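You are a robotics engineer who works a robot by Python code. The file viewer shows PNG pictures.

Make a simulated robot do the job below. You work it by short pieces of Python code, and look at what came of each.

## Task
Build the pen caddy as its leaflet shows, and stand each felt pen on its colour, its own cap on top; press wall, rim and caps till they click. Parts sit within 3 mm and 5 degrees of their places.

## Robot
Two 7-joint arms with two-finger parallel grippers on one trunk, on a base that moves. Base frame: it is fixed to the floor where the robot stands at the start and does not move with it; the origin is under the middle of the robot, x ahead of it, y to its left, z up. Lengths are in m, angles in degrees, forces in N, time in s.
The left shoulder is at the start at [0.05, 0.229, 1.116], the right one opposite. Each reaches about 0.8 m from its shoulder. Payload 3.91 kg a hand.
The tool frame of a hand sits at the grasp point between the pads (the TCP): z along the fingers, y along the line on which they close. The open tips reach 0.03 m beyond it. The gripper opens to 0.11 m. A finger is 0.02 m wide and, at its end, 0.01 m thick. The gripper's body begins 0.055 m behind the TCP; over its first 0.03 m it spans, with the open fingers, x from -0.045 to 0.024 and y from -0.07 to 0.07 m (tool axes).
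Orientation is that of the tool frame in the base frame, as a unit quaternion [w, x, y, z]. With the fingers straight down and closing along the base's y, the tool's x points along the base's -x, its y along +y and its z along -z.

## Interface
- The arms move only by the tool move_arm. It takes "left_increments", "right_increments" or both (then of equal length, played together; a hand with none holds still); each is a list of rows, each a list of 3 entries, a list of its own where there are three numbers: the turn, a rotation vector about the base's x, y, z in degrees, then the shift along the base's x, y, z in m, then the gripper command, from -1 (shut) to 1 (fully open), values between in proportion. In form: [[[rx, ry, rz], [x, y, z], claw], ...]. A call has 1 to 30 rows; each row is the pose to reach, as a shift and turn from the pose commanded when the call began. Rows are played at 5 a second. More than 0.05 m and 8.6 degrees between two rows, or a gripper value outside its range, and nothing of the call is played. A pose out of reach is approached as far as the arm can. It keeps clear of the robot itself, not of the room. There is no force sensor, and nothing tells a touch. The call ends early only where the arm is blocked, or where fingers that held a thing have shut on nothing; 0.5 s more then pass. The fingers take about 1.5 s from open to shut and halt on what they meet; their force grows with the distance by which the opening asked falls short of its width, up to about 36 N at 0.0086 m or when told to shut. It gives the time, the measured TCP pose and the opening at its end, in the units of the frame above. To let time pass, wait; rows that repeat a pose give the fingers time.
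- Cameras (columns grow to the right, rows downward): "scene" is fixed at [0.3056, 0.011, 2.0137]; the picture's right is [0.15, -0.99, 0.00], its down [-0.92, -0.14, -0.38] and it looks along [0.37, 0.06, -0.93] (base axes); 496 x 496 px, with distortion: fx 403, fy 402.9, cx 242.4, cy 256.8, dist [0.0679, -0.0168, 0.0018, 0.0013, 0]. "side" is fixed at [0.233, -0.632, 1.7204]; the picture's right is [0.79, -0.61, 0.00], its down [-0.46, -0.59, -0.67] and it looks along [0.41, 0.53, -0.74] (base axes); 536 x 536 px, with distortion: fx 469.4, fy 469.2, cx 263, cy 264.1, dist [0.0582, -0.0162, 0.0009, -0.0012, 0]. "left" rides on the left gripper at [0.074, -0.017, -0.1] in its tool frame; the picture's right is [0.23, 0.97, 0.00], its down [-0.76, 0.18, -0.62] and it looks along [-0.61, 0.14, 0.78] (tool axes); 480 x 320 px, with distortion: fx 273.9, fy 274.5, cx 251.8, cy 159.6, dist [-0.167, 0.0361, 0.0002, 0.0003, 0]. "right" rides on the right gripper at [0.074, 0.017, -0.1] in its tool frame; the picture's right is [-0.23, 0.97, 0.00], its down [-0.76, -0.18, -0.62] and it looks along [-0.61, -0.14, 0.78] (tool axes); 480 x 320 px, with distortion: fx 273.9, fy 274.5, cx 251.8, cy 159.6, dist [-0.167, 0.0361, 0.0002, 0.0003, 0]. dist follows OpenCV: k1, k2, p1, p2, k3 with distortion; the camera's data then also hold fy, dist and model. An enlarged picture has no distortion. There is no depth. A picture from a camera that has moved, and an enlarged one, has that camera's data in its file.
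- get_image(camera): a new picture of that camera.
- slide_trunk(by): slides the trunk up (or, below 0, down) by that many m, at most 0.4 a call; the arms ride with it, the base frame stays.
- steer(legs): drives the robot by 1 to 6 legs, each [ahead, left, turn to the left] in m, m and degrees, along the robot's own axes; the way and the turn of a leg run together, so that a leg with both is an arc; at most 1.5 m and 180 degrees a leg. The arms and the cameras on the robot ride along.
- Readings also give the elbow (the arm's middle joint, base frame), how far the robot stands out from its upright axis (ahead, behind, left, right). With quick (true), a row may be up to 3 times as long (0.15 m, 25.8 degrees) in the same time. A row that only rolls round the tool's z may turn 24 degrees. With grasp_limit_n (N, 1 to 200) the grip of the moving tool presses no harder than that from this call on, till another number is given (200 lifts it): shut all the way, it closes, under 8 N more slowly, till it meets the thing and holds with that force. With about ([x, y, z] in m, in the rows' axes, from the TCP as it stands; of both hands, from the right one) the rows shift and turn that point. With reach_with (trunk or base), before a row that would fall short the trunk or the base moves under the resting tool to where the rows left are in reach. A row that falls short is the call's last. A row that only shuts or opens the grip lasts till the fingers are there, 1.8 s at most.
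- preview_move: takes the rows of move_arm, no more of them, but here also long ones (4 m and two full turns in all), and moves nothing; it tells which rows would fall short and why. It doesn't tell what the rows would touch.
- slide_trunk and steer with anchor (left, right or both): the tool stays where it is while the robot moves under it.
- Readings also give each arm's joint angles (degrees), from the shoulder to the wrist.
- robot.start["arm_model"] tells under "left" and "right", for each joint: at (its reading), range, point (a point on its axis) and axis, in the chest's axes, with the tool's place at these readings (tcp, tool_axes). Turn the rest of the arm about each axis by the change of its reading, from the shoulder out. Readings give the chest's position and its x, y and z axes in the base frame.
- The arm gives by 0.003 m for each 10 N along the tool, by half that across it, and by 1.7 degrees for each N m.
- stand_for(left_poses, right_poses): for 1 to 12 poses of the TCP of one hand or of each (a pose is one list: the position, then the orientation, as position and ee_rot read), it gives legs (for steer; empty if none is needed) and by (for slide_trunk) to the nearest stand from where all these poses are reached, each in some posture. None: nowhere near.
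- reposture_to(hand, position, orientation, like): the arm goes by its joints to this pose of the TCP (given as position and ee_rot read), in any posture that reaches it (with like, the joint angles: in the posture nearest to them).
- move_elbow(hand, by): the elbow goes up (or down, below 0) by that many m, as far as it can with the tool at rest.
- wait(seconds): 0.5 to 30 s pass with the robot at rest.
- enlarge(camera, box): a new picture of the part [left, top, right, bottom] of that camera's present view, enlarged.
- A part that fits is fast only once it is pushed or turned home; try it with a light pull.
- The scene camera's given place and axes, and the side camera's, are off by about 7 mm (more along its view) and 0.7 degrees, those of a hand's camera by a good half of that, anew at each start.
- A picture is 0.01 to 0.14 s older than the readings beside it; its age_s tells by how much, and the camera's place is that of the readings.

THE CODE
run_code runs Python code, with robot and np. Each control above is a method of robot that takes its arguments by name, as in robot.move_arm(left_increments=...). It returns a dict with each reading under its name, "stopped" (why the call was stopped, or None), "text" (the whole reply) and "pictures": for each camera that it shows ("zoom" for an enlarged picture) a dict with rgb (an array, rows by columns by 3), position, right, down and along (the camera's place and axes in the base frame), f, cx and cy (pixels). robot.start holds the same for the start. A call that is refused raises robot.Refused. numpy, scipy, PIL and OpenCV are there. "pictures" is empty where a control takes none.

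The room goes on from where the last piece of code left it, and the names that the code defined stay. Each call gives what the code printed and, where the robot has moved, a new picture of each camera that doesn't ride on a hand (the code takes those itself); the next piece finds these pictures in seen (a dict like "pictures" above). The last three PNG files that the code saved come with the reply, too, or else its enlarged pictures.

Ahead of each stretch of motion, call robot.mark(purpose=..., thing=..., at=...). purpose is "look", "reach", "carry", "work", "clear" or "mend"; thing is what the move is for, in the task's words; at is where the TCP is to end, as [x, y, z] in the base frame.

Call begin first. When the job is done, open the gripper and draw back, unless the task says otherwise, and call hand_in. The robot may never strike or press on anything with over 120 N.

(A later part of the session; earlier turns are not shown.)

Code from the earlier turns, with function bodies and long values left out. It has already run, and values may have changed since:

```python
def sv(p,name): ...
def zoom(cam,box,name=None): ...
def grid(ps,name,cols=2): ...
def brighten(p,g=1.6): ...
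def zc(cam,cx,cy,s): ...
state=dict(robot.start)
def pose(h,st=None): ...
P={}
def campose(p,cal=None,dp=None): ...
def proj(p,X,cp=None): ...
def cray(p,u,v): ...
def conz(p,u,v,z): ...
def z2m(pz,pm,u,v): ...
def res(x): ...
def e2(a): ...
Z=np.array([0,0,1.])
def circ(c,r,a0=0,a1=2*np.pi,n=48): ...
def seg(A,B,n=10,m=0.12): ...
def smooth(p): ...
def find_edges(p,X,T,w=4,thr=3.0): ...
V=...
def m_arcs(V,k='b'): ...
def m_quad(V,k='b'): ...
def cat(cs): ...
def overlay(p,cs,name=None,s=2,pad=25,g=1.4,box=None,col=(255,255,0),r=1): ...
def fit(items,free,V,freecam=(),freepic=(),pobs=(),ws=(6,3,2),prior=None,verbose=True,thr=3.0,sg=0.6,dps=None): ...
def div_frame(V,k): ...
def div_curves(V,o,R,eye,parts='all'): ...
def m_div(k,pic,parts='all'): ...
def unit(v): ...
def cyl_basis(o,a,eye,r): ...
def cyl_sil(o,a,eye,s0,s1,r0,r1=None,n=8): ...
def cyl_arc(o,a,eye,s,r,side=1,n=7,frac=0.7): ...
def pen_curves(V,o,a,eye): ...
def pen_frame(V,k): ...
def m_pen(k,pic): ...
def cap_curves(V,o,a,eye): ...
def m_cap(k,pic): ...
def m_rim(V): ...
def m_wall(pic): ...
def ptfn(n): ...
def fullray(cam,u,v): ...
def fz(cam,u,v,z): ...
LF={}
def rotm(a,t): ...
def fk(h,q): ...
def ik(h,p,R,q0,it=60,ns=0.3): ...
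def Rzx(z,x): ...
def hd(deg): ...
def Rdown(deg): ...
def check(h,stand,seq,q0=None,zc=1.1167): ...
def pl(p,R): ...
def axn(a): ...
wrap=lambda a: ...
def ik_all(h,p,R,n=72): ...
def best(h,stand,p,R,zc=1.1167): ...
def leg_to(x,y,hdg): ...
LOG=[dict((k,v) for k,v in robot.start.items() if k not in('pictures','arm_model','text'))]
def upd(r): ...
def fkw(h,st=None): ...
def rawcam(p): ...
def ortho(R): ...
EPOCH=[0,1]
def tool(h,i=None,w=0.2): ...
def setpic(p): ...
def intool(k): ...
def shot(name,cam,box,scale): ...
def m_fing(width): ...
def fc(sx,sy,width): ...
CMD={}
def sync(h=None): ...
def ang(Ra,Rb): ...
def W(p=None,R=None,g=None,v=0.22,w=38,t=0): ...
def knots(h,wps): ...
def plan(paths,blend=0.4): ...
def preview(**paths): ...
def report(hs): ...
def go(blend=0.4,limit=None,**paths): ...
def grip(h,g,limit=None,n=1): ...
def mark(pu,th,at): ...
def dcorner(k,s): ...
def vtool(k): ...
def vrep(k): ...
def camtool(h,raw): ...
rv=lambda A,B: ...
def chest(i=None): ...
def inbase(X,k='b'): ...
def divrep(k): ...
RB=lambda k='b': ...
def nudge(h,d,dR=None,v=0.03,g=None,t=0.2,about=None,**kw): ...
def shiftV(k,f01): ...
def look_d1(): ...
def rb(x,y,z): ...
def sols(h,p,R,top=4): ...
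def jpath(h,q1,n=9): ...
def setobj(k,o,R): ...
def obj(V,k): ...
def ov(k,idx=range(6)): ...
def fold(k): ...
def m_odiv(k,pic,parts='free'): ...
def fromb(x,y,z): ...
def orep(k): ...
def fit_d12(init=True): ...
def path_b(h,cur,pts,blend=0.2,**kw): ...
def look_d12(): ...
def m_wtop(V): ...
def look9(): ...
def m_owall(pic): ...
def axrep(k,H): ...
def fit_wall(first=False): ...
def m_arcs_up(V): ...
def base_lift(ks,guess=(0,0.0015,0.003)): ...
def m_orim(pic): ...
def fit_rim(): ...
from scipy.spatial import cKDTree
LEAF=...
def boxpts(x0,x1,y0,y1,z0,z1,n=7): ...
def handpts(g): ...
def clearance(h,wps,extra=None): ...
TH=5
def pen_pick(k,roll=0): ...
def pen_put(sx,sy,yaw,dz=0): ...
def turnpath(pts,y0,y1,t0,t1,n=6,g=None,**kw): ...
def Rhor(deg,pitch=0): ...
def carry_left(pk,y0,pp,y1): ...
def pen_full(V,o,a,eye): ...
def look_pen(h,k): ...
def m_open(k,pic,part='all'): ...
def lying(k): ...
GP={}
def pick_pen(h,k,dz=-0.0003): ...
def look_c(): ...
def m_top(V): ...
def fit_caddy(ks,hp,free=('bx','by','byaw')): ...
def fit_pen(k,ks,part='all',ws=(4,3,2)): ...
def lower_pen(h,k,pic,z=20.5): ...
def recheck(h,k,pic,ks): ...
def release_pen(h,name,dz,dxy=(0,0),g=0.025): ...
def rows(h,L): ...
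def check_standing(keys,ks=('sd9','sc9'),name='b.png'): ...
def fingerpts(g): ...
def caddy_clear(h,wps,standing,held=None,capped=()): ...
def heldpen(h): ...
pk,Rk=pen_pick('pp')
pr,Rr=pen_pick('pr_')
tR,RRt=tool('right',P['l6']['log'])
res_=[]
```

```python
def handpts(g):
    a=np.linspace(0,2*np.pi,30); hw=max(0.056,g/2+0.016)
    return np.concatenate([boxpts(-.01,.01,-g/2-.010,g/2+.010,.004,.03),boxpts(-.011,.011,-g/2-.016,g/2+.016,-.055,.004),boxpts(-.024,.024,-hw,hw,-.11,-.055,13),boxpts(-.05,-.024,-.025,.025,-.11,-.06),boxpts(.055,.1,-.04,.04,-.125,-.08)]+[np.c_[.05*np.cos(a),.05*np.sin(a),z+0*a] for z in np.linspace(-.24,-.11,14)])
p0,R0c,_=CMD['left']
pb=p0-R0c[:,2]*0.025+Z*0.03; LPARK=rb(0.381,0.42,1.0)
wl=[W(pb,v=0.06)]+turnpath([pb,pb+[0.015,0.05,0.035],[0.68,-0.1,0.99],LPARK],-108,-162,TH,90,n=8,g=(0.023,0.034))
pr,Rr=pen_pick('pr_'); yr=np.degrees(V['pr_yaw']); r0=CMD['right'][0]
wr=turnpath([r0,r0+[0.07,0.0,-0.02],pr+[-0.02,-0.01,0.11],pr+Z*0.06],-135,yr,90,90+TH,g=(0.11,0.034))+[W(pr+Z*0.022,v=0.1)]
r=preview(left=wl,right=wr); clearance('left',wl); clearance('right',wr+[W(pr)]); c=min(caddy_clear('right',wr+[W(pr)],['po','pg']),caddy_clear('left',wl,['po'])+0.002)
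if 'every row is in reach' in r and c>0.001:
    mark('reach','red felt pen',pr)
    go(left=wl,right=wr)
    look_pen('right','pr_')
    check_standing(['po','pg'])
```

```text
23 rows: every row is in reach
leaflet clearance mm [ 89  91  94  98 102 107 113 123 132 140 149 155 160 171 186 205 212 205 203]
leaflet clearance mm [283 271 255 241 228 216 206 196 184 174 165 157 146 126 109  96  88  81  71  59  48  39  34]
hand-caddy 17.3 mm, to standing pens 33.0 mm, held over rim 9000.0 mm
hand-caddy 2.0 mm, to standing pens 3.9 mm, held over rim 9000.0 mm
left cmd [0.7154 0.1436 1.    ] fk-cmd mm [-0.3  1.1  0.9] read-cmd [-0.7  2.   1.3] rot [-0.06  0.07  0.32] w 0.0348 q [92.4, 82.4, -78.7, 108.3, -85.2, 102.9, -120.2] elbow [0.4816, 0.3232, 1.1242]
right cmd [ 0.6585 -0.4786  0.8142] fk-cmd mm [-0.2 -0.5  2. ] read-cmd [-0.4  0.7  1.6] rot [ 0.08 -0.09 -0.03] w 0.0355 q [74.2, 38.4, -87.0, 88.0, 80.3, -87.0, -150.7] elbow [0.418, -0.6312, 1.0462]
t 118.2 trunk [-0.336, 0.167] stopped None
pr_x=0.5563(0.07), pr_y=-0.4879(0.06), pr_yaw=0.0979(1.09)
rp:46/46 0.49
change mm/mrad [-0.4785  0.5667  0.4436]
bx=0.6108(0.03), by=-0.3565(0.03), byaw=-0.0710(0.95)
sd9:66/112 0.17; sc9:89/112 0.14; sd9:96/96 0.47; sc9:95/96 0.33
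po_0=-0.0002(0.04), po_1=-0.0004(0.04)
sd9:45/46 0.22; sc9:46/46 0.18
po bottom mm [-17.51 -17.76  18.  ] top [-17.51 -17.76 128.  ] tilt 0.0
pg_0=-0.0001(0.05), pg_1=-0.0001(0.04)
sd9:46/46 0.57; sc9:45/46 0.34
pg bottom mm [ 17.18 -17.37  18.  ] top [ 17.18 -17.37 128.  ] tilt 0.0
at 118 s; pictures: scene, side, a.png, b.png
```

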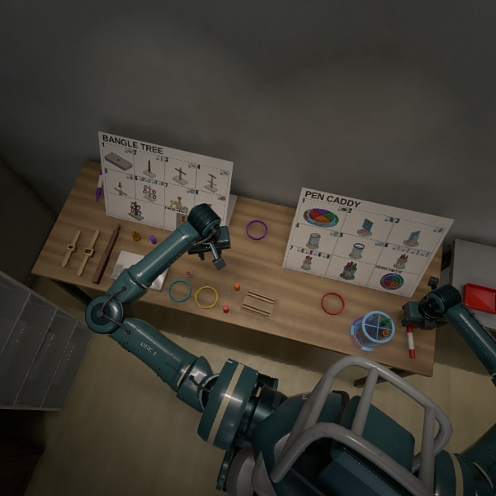

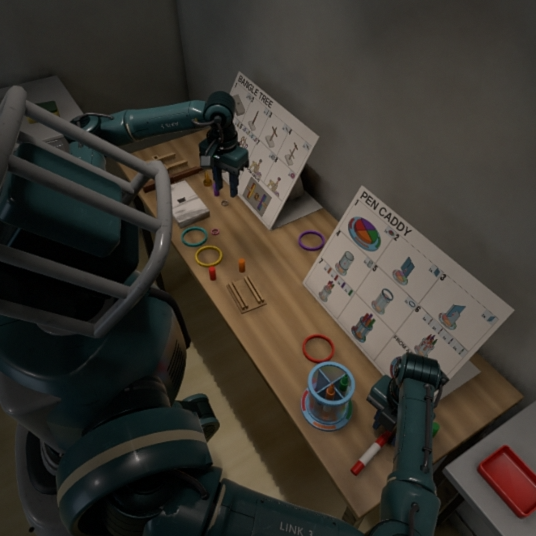

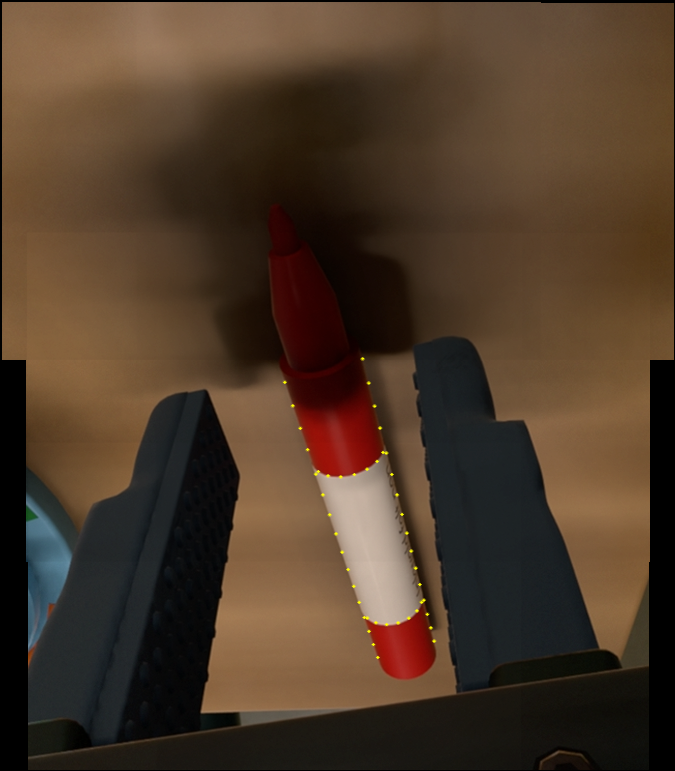

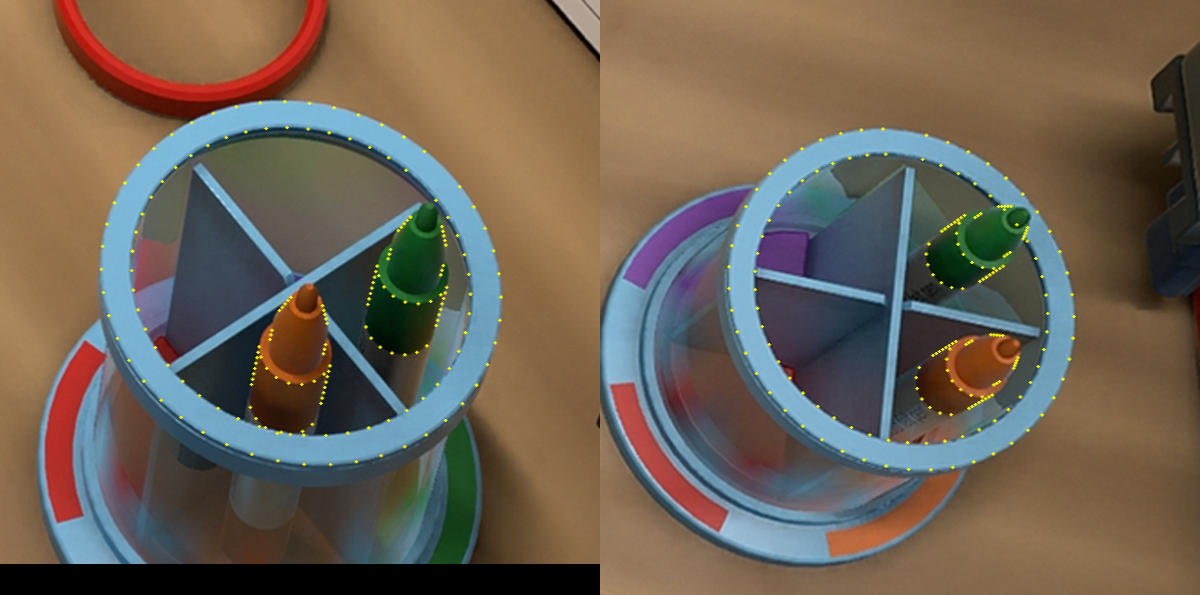

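```python
def drive(x,y,hdg):
    c0,Rc0=chest()
    r=robot.steer(legs=[leg_to(x,y,hdg)]); EPOCH.append(len(LOG)); upd(r)
    c1,Rc1=chest(); D=Rc1@Rc0.T; c1=np.r_[c1[:2],c0[2]]
    for h in CMD: CMD[h][0]=c1+D@(CMD[h][0]-c0); CMD[h][1]=D@CMD[h][1]
    print(state['robot x, y, heading'],state['chest position']); report(['left','right']); return r
pk,ok=pick_pen('right','pr_',-0.0011)
if ok:
    mark('carry','red felt pen',pen_put(-1,1,-15)[0])
    go(right=[W(pk+Z*0.04,v=0.1),W(pk+[-0.02,0.0,0.15])])
    drive(0.12,-0.08,-27)
    pp,Rp=pen_put(-1,1,-15,96); p0=CMD['right'][0]; y0=np.degrees(np.arctan2(CMD['right'][1][1,0],CMD['right'][1][0,0]))
    wp=turnpath([p0,pp+[-0.06,-0.02,0.02],pp+Z*0.015],y0,-15,90+TH,TH)+[W(pp,v=0.08)]
    preview(right=wp+[W(pp-Z*0.096)]); caddy_clear('right',wp+[W(pp-Z*0.096)],['po','pg'],heldpen('right'))
```

```text
right cmd [ 0.658  -0.4779  0.7911] fk-cmd mm [-0.2  0.1  0.1] read-cmd [-0.9 -0.1  1.2] rot [ 0.13 -0.05  0.  ] w 0.0296 q [71.8, 37.5, -87.8, 86.2, 78.6, -84.5, -151.3] elbow [0.4192, -0.6302, 1.0369]
t 119.5 trunk [-0.336, 0.167] stopped None
right cmd [ 0.658  -0.4779  0.7911] fk-cmd mm [-0.2  0.1  0.1] read-cmd [-0.9 -0.1  1.1] rot [ 0.13 -0.05  0.  ] w 0.0145 q [71.8, 37.5, -87.8, 86.2, 78.6, -84.5, -151.3] elbow [0.4192, -0.6302, 1.0369]
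t 120.5 trunk [-0.336, 0.167] stopped None
pen in hand [-0.0994  0.      0.0323] [ 0.9963  0.     -0.0861]
right cmd [ 0.638  -0.4779  0.9411] fk-cmd mm [-0.4 -1.6 -0. ] read-cmd [-0.9 -1.3  1.3] rot [ 0.12 -0.08 -0.12] w 0.0145 q [84.8, 42.9, -80.4, 97.2, 89.8, -100.5, -146.2] elbow [0.4109, -0.649, 1.0973]
t 122.5 trunk [-0.336, 0.167] stopped None
[0.1179, -0.0773, -27.3] [0.12, -0.0811, 1.1175]
left cmd [0.651  0.1176 1.    ] fk-cmd mm [-0.3  1.1  0.7] read-cmd [-0.2  1.2  0.1] rot [0.04 0.15 0.38] w 0.0348 q [92.3, 82.4, -78.8, 108.4, -85.3, 102.8, -120.1] elbow [0.4653, 0.3426, 1.1226]
right cmd [ 0.443  -0.4731  0.9411] fk-cmd mm [-0.5 -0.7  0.9] read-cmd [-0.7 -0.8  0.8] rot [ 0.12 -0.1   0.05] w 0.0145 q [84.8, 42.8, -80.4, 97.2, 89.8, -100.5, -146.3] elbow [0.1841, -0.5901, 1.0977]
t 124.1 trunk [-0.337, 0.166] stopped None
18 rows: every row is in reach
hand-caddy 1.1 mm, to standing pens 7.9 mm, held over rim 17.6 mm
at 124 s; pictures: scene, side
```

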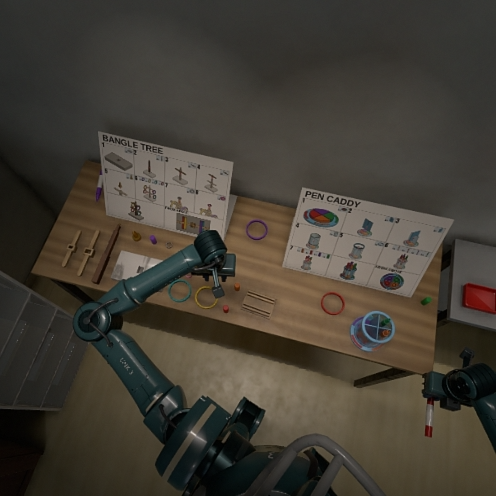

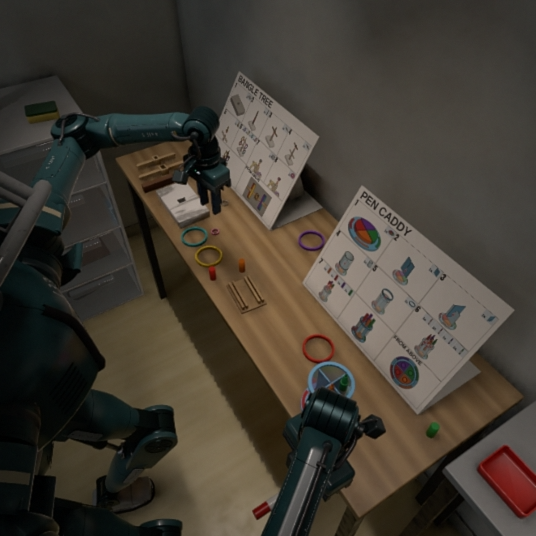

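```python
go(right=wp)
def look_r():
    shot('r9','right',[170,40,340,240],3); shot('sd9','side',[280,335,375,434],6); shot('sc9','scene',[340,280,425,362],6)
look_r(); t,Rt=vtool('r9'); setobj('pr_',t+Rt@GP['right'][0],Rt@GP['right'][1]); axrep('pr_',0.11)
its=fit_pen('pr_',['sd9','sc9'],ws=(5,3,2))
fit([('r9',m_open('pr_','r9'))],[],V,freepic=['r9'],ws=(6,3,2),dps=np.array([.001]*3+[.001]*3)); vrep('r9')
its=fit_pen('pr_',['r9','sd9','sc9'],ws=(3,2))
grid([overlay(P[k],fn(V),s=550,pad=100) for k,fn in its],'a.png',3)
```

```text
right cmd [ 0.5712 -0.3317  0.9758] fk-cmd mm [-1.1  0.1  1.3] read-cmd [-1.5  0.9  0.6] rot [-0.09  0.02  0.01] w 0.0145 q [69.1, 27.9, -92.9, 117.4, -17.7, -78.0, -88.5] elbow [0.2374, -0.539, 1.0154]
t 127.4 trunk [-0.337, 0.166] stopped None
pr_ bottom mm [-19.44  17.53 115.14] top [-19.26  17.68 225.14] tilt 0.12
pr__0=-0.0001(0.09), pr__1=-0.0001(0.09), pr__2=-0.0005(0.16), pr__3=-0.0066(1.03), pr__4=-0.0005(1.11)
sd9:47/62 0.50; sc9:49/62 0.41
pr_ bottom mm [-19.54  17.4  114.6 ] top [-19.47  18.27 224.59] tilt 0.45

r9:36/62 0.40
r9 vision [ 0.57   -0.3312  0.976 ] fk-vis [ 0.2 -0.5  1.1] [ 0.05 -0.03  0.01] read-vis [-0.3  0.4  0.4] [ 0.07  0.04 -0.06] chest [0.1198, -0.0809, 1.1173]
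pr__0=-0.0000(0.08), pr__1=0.0001(0.07), pr__2=-0.0000(0.08), pr__3=0.0007(0.69), pr__4=0.0003(1.04)
r9:40/62 0.50; sd9:47/62 0.48; sc9:49/62 0.43
pr_ bottom mm [-19.56  17.47 114.58] top [-19.46  18.26 224.57] tilt 0.41
at 127 s; pictures: scene, side, a.png
```

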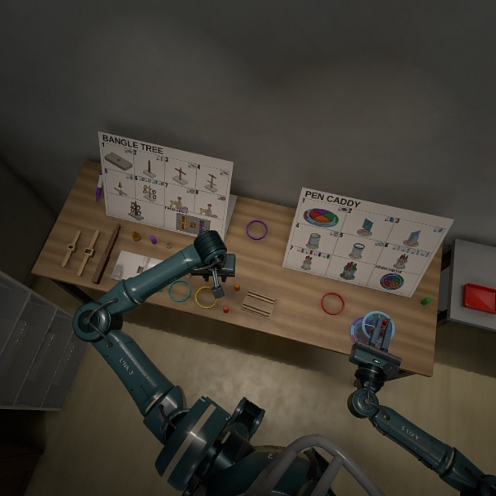

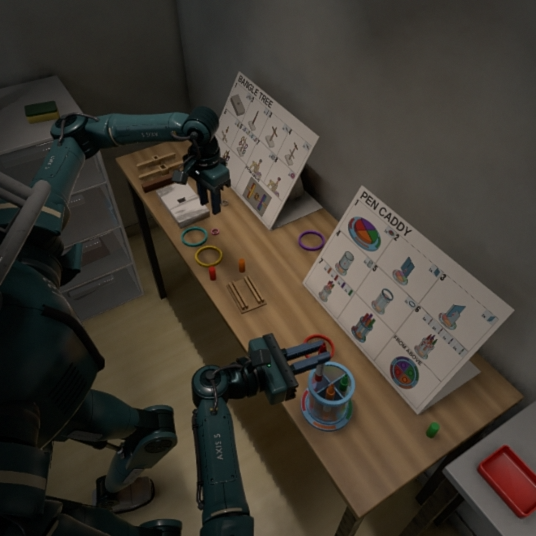

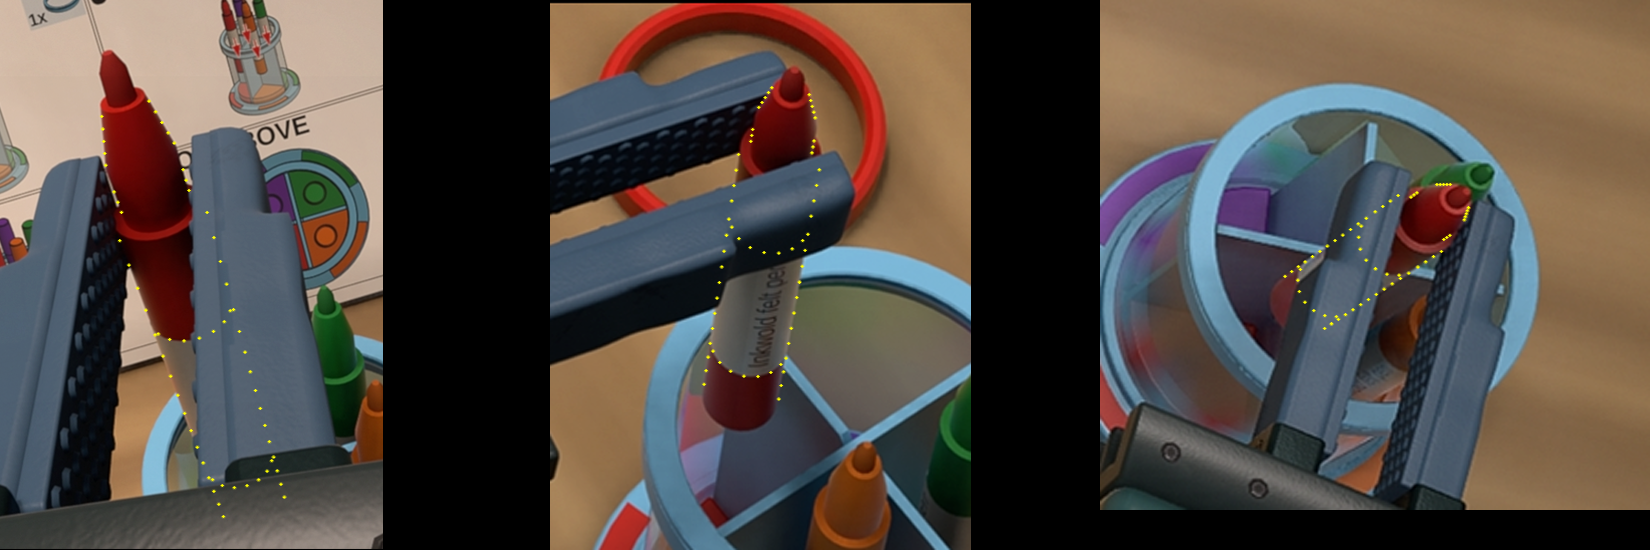

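```python
CMD['right'][0]=CMD['right'][0]+np.array([-0.7,0,0.3])*1e-3
lower_pen('right','pr_','r9')
look_r(); recheck('right','pr_','r9',['r9','sd9','sc9'])
```

```text
turn [ 0.4068 -0.0819  0.    ] to [ 0.5721 -0.3322  0.8819]
right cmd [ 0.5721 -0.3322  0.8819] fk-cmd mm [ 0.1 -0.1  0.2] read-cmd [0.8 1.2 1. ] rot [ 0.13 -0.23 -0.01] w 0.0145 q [59.4, 26.0, -98.1, 106.7, -31.5, -73.2, -79.0] elbow [0.2223, -0.5245, 0.9689]
t 129.5 trunk [-0.337, 0.166] stopped None
bx=0.6109(0.03), by=-0.3565(0.03), byaw=-0.0718(0.86)
r9:20/112 0.19; sd9:87/112 0.17; sc9:80/112 0.11; r9:53/96 0.47; sd9:87/96 0.39; sc9:86/96 0.29
r9 vision [ 0.5724 -0.3322  0.8813] fk-vis [-0.2 -0.1  0.8] [ 0.01  0.01 -0.04] read-vis [0.5 1.2 1.6] [0.01 0.09 0.08] chest [0.1198, -0.0809, 1.1173]
pr_ bottom mm [-16.55  17.84  19.93] top [-17.07  17.29 129.93] tilt 0.39
pr__0=0.0002(0.38), pr__1=0.0000(0.20), pr__2=0.0006(0.08), pr__3=-0.0002(1.91), pr__4=-0.0051(3.83)
r9:33/46 0.55; sd9:37/46 0.37; sc9:40/46 0.36
pr_ bottom mm [-16.36  17.86  20.49] top [-17.45  17.29 130.48] tilt 0.64
finger low edge mm 108.38682749477324
at 130 s; pictures: scene, side, a.png
```

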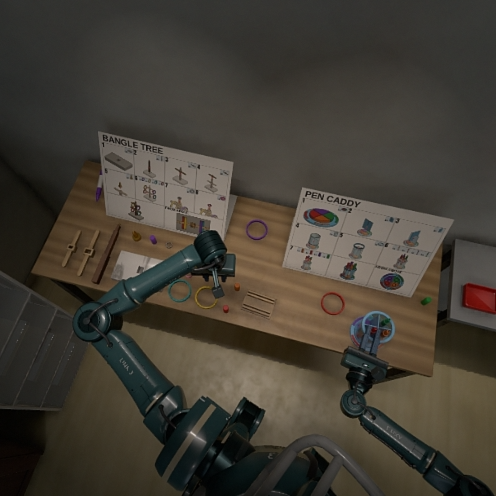

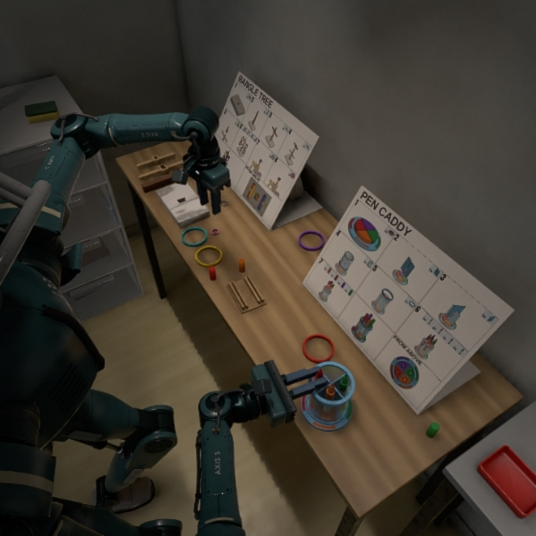

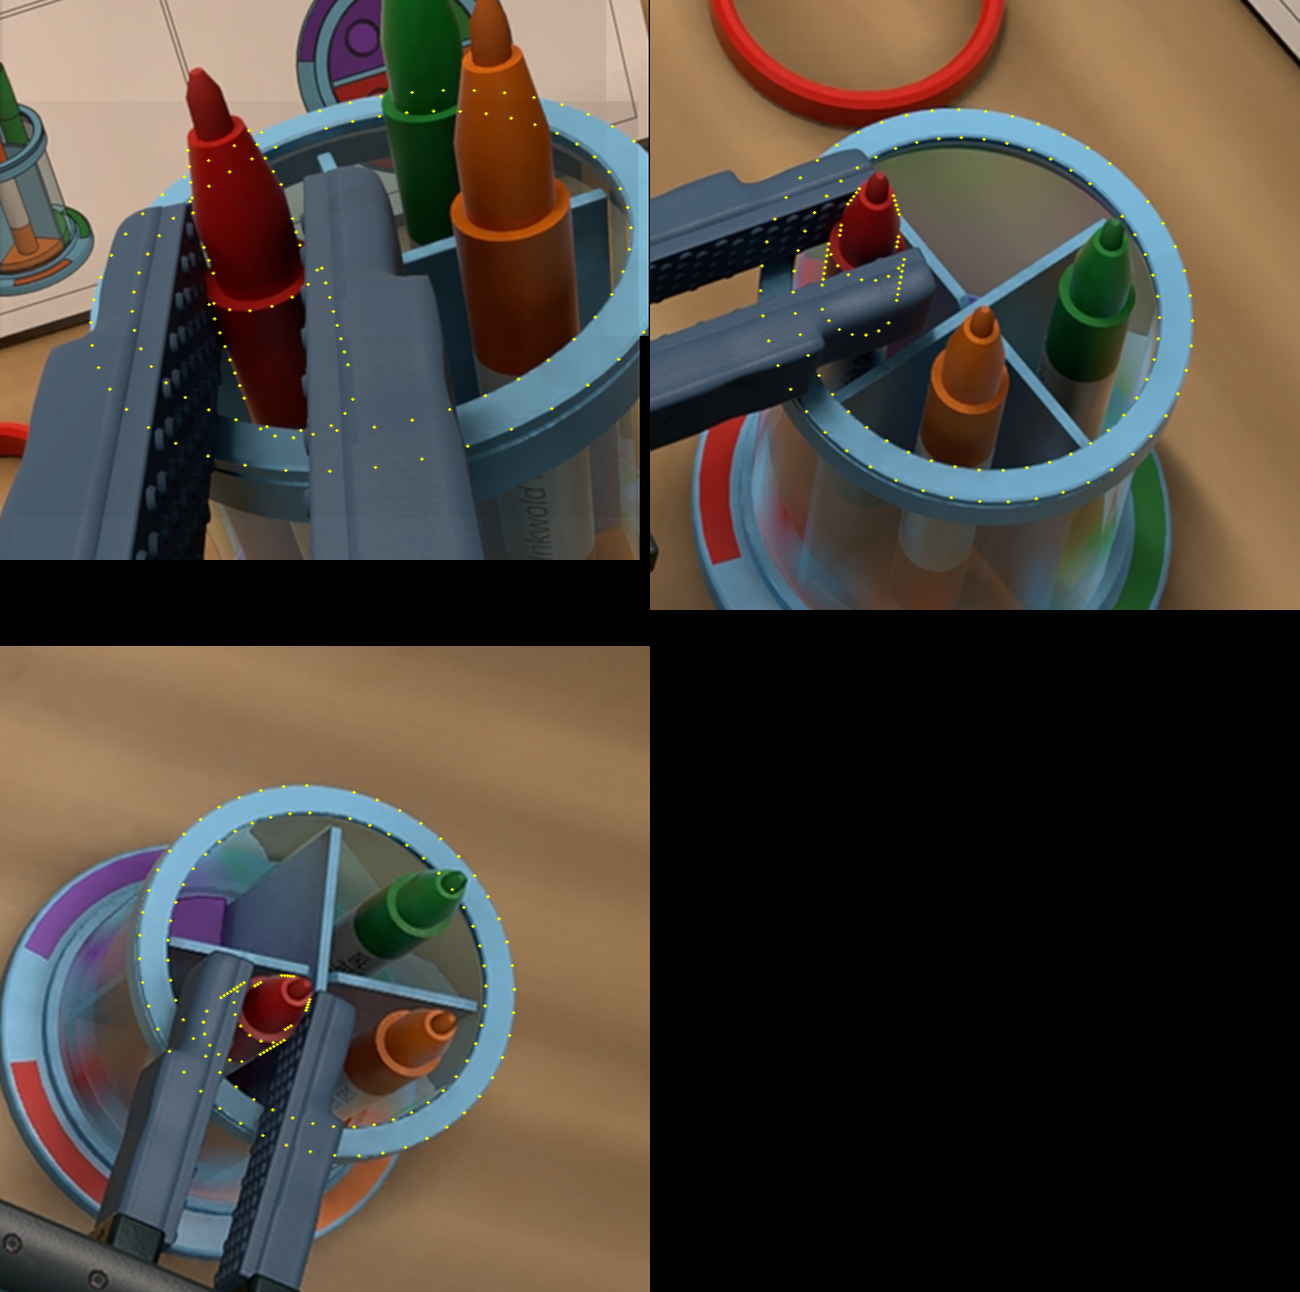

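```python
release_pen('right','red felt pen',-2.1,(-0.6,-0.4),0.023)
p0,R0c,_=CMD['right']
pb=p0-R0c[:,2]*0.028+Z*0.025; RPARK=rb(0.36,-0.33,0.98)
wr=[W(pb,v=0.06)]+turnpath([pb,pb+[-0.05,-0.005,0.045],RPARK],-15,-65,TH,90,n=8,g=(0.023,0.034))
r=preview(right=wr); c=caddy_clear('right',wr,['po','pg']); caddy_clear('right',wr,['pr_'])
if 'every row is in reach' in r:
    mark('clear','red felt pen',RPARK)
    go(right=wr)
    check_standing(['po','pg','pr_'])
```

```text
right cmd [ 0.5715 -0.3326  0.8798] fk-cmd mm [ 0.8 -0.8  0. ] read-cmd [ 0.8 -0.7 -0.1] rot [ 0.12 -0.21 -0.02] w 0.0145 q [59.2, 26.1, -98.2, 106.4, -31.8, -73.0, -78.7] elbow [0.222, -0.5257, 0.9696]
t 130.3 trunk [-0.337, 0.166] stopped None
right cmd [ 0.5715 -0.3326  0.8798] fk-cmd mm [0.9 0.  0.2] read-cmd [ 0.8 -0.6 -0.2] rot [ 0.16 -0.23  0.  ] w 0.0226 q [59.2, 26.0, -98.2, 106.4, -31.8, -73.0, -78.7] elbow [0.222, -0.5257, 0.9696]
t 130.9 trunk [-0.337, 0.166] stopped None
19 rows: every row is in reach
hand-caddy 1.6 mm, to standing pens 3.0 mm, held over rim 9000.0 mm
hand-caddy 1.6 mm, to standing pens 2.5 mm, held over rim 9000.0 mm
right cmd [ 0.2888 -0.5387  0.98  ] fk-cmd mm [1.4 0.6 1. ] read-cmd [0.7 1.  0.6] rot [-0.07 -0.42 -0.03] w 0.0346 q [71.6, 75.3, -58.3, 122.2, 93.3, -103.8, -96.2] elbow [0.0089, -0.6115, 1.0955]
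t 135.7 trunk [-0.337, 0.166] stopped None
bx=0.6108(0.03), by=-0.3565(0.03), byaw=-0.0708(0.94)
sd9:66/112 0.16; sc9:90/112 0.13; sd9:96/96 0.45; sc9:95/96 0.34
po_0=-0.0002(0.04), po_1=-0.0005(0.04)
sd9:45/46 0.19; sc9:46/46 0.18
po bottom mm [-17.5  -17.77  18.  ] top [-17.5  -17.77 128.  ] tilt 0.0
pg_0=-0.0001(0.05), pg_1=-0.0001(0.04)
sd9:46/46 0.53; sc9:45/46 0.33
pg bottom mm [ 17.19 -17.37  18.  ] top [ 17.19 -17.37 128.  ] tilt 0.0
pr__0=0.0005(0.04), pr__1=-0.0003(0.04)
sd9:46/46 0.57; sc9:46/46 0.16
pr_ bottom mm [-16.82  17.06  18.  ] top [-16.82  17.06 128.  ] tilt 0.0
at 136 s; pictures: scene, side, b.png
```

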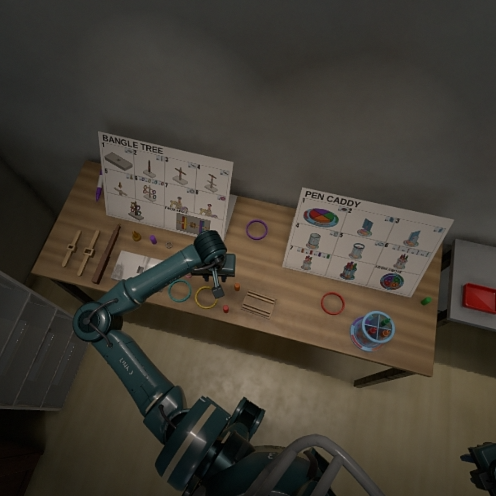

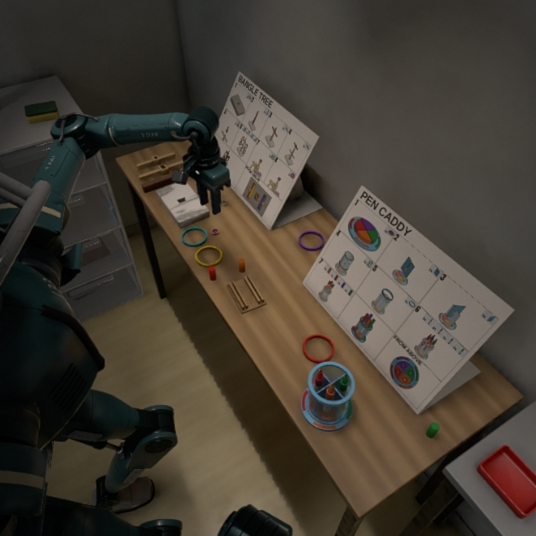

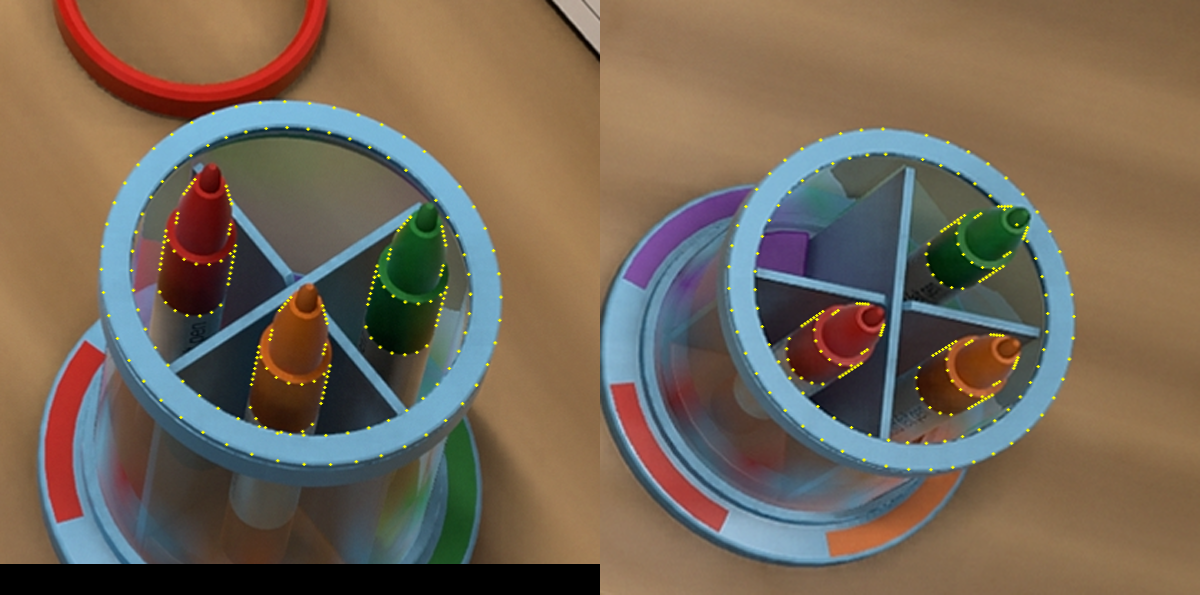

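```python
mark('reach','purple felt pen',pen_pick('pp')[0])
drive(0.31,0.30,-27.3)
shot('l11','left',[60,20,480,260],3)
V0=dict(V)
edge=[seg(LF['bBL'],LF['bTL'],40,0),seg(LF['bBL'],LF['bBR'],40,0)]
overlay(P['l11'],m_pen('pp','l11')(V)+edge+m_cap('cp','l11')(V),'a.png',s=1,box=[0,0,2000,2000])
```

```text
[0.3127, 0.2939, -27.2] [0.3114, 0.2953, 1.1154]
left cmd [0.8432 0.4928 1.    ] fk-cmd mm [-1.   1.9  0.4] read-cmd [-0.9  2.3  1.4] rot [0.08 0.26 0.4 ] w 0.0348 q [92.3, 82.4, -78.8, 108.4, -85.2, 102.9, -120.1] elbow [0.6547, 0.7184, 1.1208]
right cmd [ 0.48  -0.163  0.98 ] fk-cmd mm [1.8 0.4 0.7] read-cmd [2.  0.  0.9] rot [-0.08 -0.37  0.01] w 0.0346 q [71.6, 75.2, -58.4, 122.1, 93.2, -103.8, -96.3] elbow [0.1979, -0.2351, 1.0979]
t 140.0 trunk [-0.336, 0.167] stopped None
at 140 s; pictures: scene, side, a.png
```

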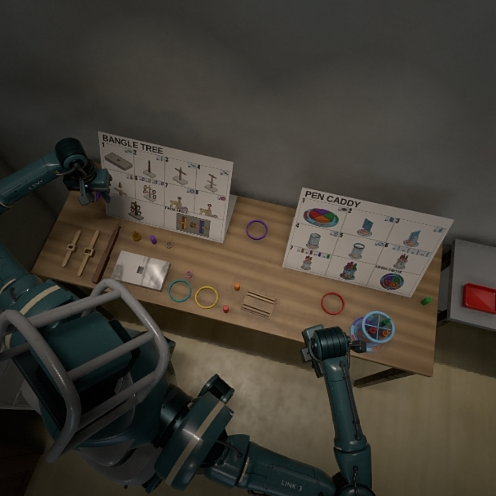

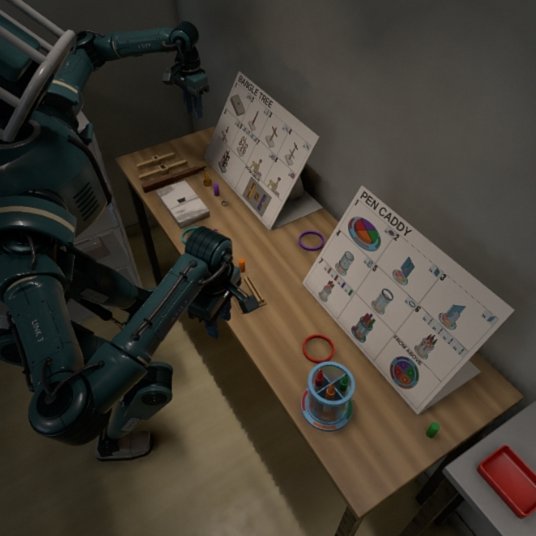

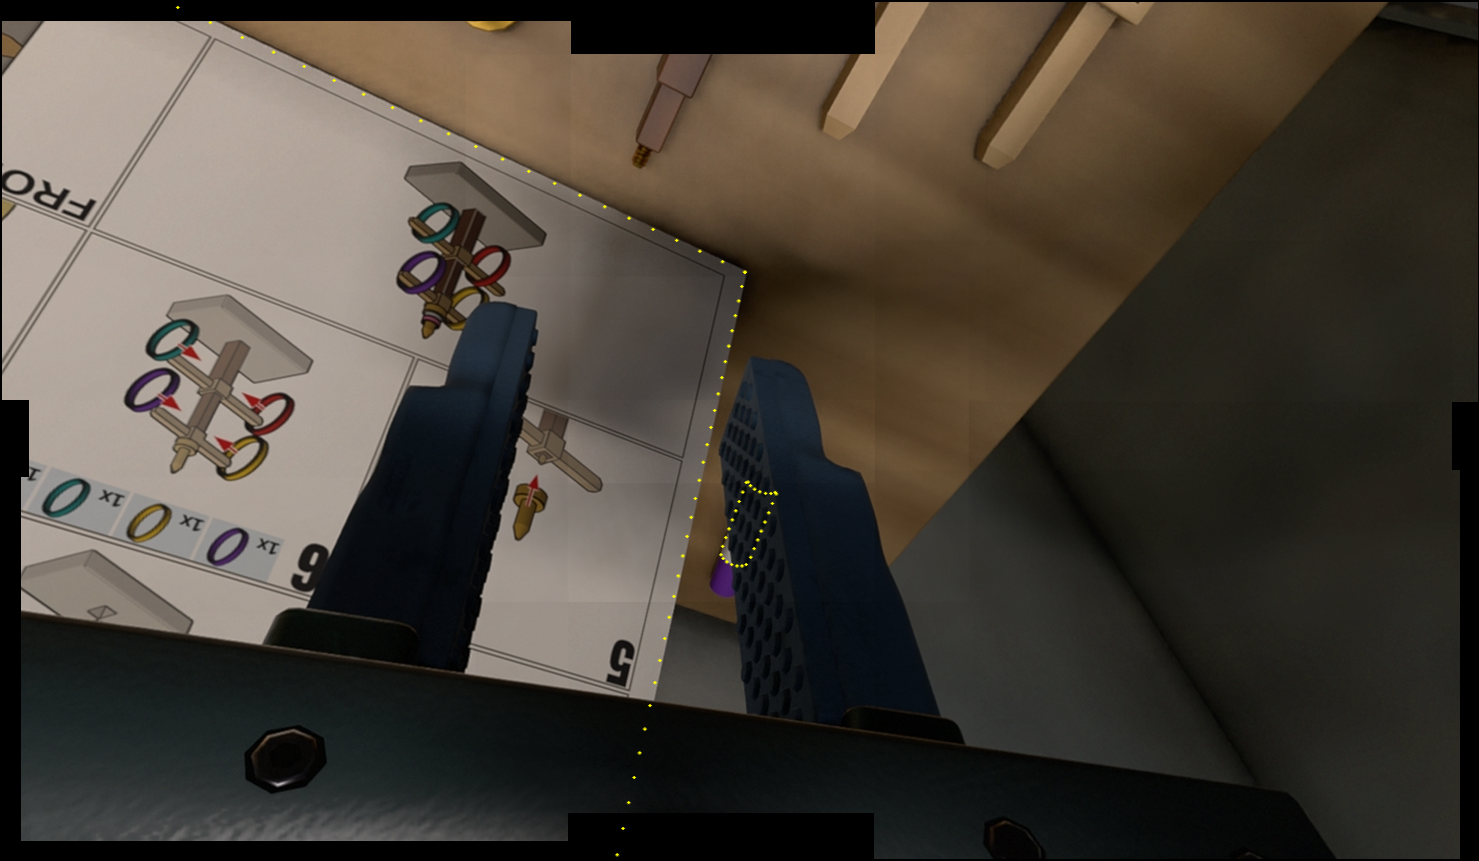

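```python
uu,vv=np.meshgrid(np.linspace(0,1,140),np.linspace(0,1,200)); uu=uu.reshape(-1,1); vv=vv.reshape(-1,1)
LEAF=cKDTree(np.concatenate([(1-vv)*((1-uu)*LF[k+'BL']+uu*LF[k+'BR'])+vv*((1-uu)*LF[k+'TL']+uu*LF[k+'TR']) for k in 'bp']))
def pen_pick2(k,th,roll,d=0.0255,s=0.1005):
    o,a=pen_frame(V,k); R=rotm(a,np.radians(roll))@Rhor(np.degrees(V[k+'yaw']),90+th)
    return o+a*s-R[:,2]*d,R
for th in (0,2,5):
    for roll in (4,6,7,9):
        pk,Rk=pen_pick2('pp',th,roll); X=pk+handpts(0.025)@Rk.T; d,i=LEAF.query(X); print(th,roll,'leaflet',round(d.min()*1e3,1),handpts(0.025)[d.argmin()],'table',round((X[:,2].min()-V['z0'])*1e3,1))
pk,Rk=pen_pick2('pp',2,7)
wp=[W(pk+[-0.075,0.0,0.15],Rk,0.03),W(pk+[-0.025,0.018,0.08]),W(pk+[-0.003,0.007,0.03],v=0.1)]
preview(left=wp+[W(pk,v=0.03)]); clearance('left',wp+[W(pk,v=0.03)])
```

```text
0 4 leaflet 2.5 [ 0.024  -0.056  -0.0596] table 2.0
0 6 leaflet 5.2 [ 0.024 -0.056 -0.055] table 1.2
0 7 leaflet 6.4 [ 0.024 -0.056 -0.055] table 0.9
0 9 leaflet 9.3 [ 0.024 -0.056 -0.055] table 0.1
2 4 leaflet 1.8 [ 0.024  -0.056  -0.0596] table 1.7
2 6 leaflet 4.1 [ 0.024 -0.056 -0.055] table 0.9
2 7 leaflet 5.6 [ 0.024 -0.056 -0.055] table 0.5
2 9 leaflet 8.7 [ 0.024 -0.056 -0.055] table -0.2
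5 4 leaflet 1.4 [ 0.024 -0.056 -0.055] table 1.2
5 6 leaflet 4.0 [ 0.02  -0.056 -0.055] table 0.4
5 7 leaflet 5.4 [ 0.02  -0.056 -0.055] table 0.0
5 9 leaflet 8.4 [ 0.02  -0.056 -0.055] table -0.7
16 rows: every row is in reach
leaflet clearance mm [121 109  91  73  55  44  34  26  20  16  14  12  10   8   6   6]
at 140 s; pictures: scene, side
```

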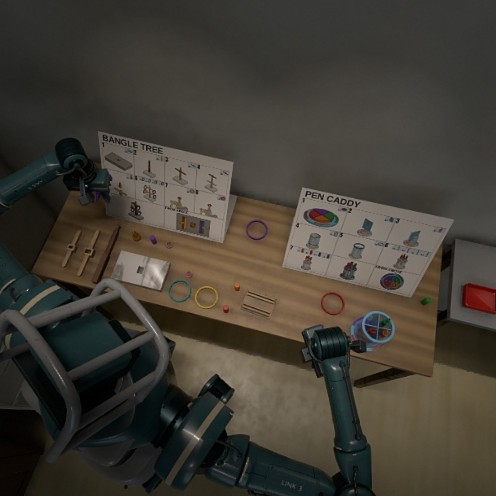

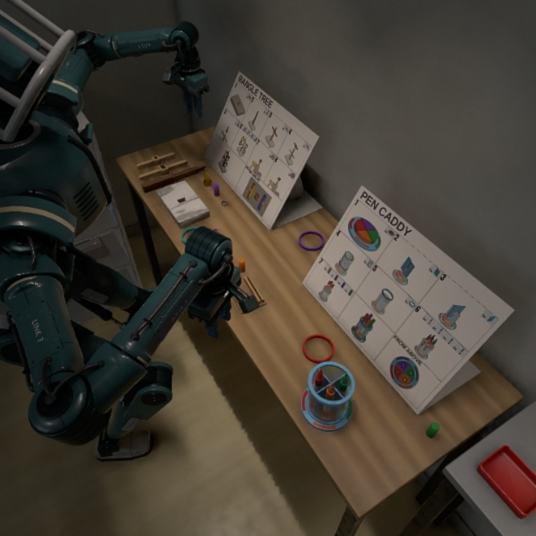

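```python
CMD['left'][0]=CMD['left'][0]+np.array([-0.5,0.9,0.3])*1e-3
go(left=wp)
look_pen('left','pp')
shot('l12','left',[0,0,330,240],2.5)
overlay(P['l12'],m_pen('pp','l12')(V)+edge,'a.png',s=1,box=[0,0,2000,2000],g=2)
sv(brighten(zc('scene',105,175,90),2),'b.png')
```

```text
left cmd [0.9608 0.6142 0.823 ] fk-cmd mm [ 0.6  0.3 -0.8] read-cmd [ 0.7  1.  -1.3] rot [0.02 0.28 0.58] w 0.0317 q [72.2, 77.7, -88.0, 68.1, -81.7, 70.0, -157.6] elbow [0.6687, 0.7059, 1.0903]
t 142.4 trunk [-0.336, 0.167] stopped None
ppx=1.0658(0.06), ppy=0.6145(0.06), ppyaw=-3.0391(0.94)
lp:46/46 0.32
change mm/mrad [ 0.8435 -0.5374 -5.7835]
at 142 s; pictures: scene, side, a.png, b.png
```

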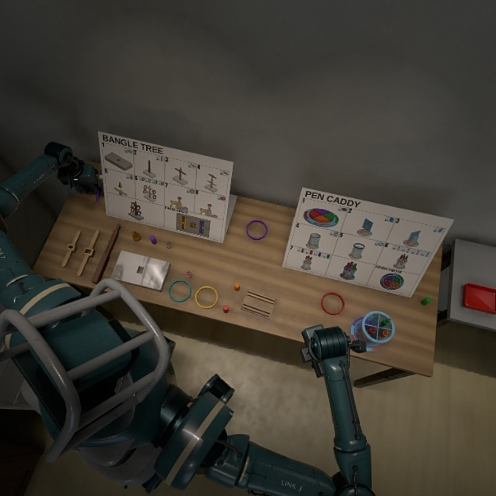

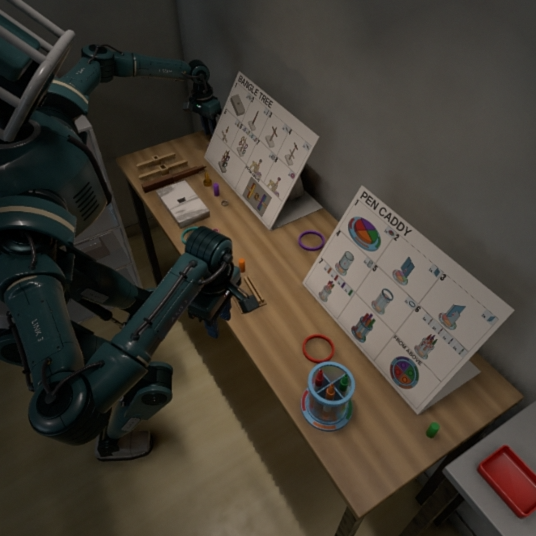

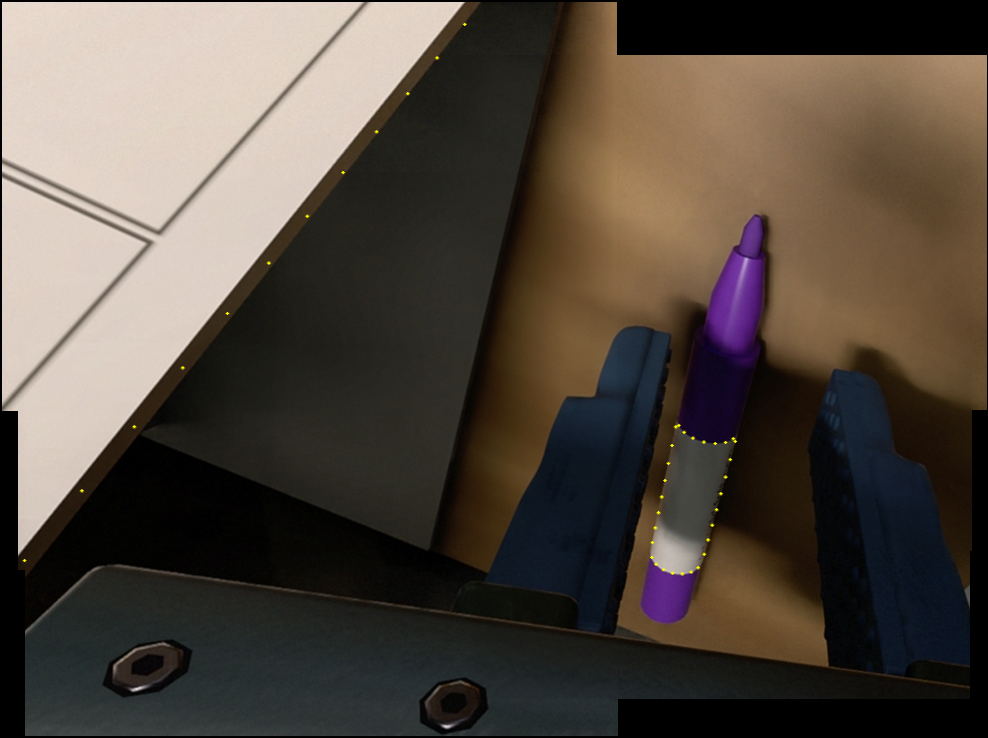

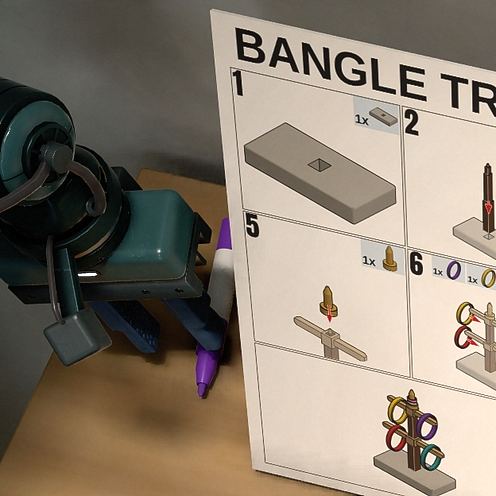

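```python
CMD['left'][1]=rotm(Z,np.radians(0.35))@rotm(np.array([0,1.,0]),np.radians(0.2))@CMD['left'][1]
pk,Rk=pen_pick2('pp',2,7); pk=pk+Z*0.0005
go(left=[W(pk+[-0.001,0.002,0.016],Rk,0.024,v=0.04),W(pk,v=0.03)])
t,R=tool('left'); X=t+handpts(0.024)@R.T; print('leaflet',LEAF.query(X)[0].min(),'table',X[:,2].min()-V['z0'])
grip('left',0,limit=25)
t,R=tool('left'); o,a=pen_frame(V,'pp'); g=R.T@(o-t); ax=R.T@a; print(g,ax); g[1]=0; ax[1]=0; GP['left']=(g,Rzx(ax,[0,1,0]))
sv(brighten(zoom('left',[150,40,350,220]),2),'a.png')
LP2=np.array([0.80,0.47,1.0])
wp=[W(pk+[-0.003,0.008,0.03],v=0.06),W(pk+[-0.03,0.02,0.085],v=0.15),W(pk+[-0.12,0.0,0.17],Rhor(-168,90)),W(LP2,Rhor(-130,90))]
r=preview(left=wp); clearance('left',wp,heldpen('left'))
if 0.012<state['left_gripper_width']<0.0175 and 'every row is in reach' in r:
    mark('carry','purple felt pen',pen_put(1,1,-112)[0])
    go(left=wp)
    sv(brighten(zoom('left',[150,40,350,220]),1.5),'b.png')
```

```text
left cmd [0.9646 0.6072 0.7935] fk-cmd mm [ 1.   0.5 -0.1] read-cmd [1.3 0.2 0.4] rot [0.05 0.26 0.01] w 0.0237 q [72.2, 74.6, -93.1, 64.8, -79.2, 65.5, -159.6] elbow [0.6815, 0.6956, 1.0848]
t 144.2 trunk [-0.336, 0.167] stopped None
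leaflet 0.006358866750459378 table 0.0011264229156481287
left cmd [0.9646 0.6072 0.7935] fk-cmd mm [ 0.7  0.  -0.5] read-cmd [ 1.3 -0.1  0.3] rot [ 0.13 -0.23 -0.05] w 0.0144 q [72.1, 74.9, -93.1, 65.5, -79.6, 64.9, -159.2] elbow [0.6797, 0.6939, 1.0821]
t 145.5 trunk [-0.336, 0.167] stopped None
[-0.0995  0.0002  0.0295] [ 0.9992 -0.0014 -0.039 ]
15 rows: every row is in reach
leaflet clearance mm [  7  10  15  22  31  47  72  82  86  87  88  96 109 121 126]
left cmd [0.8  0.47 1.  ] fk-cmd mm [-1.6  1.2  0.3] read-cmd [-2.6  1.1  0.3] rot [ 0.23 -0.01  0.14] w 0.0144 q [86.3, 83.4, -71.5, 118.8, -83.2, 103.4, -66.5] elbow [0.6501, 0.7222, 1.1222]
t 148.9 trunk [-0.336, 0.167] stopped None
at 149 s; pictures: scene, side, a.png, b.png
```

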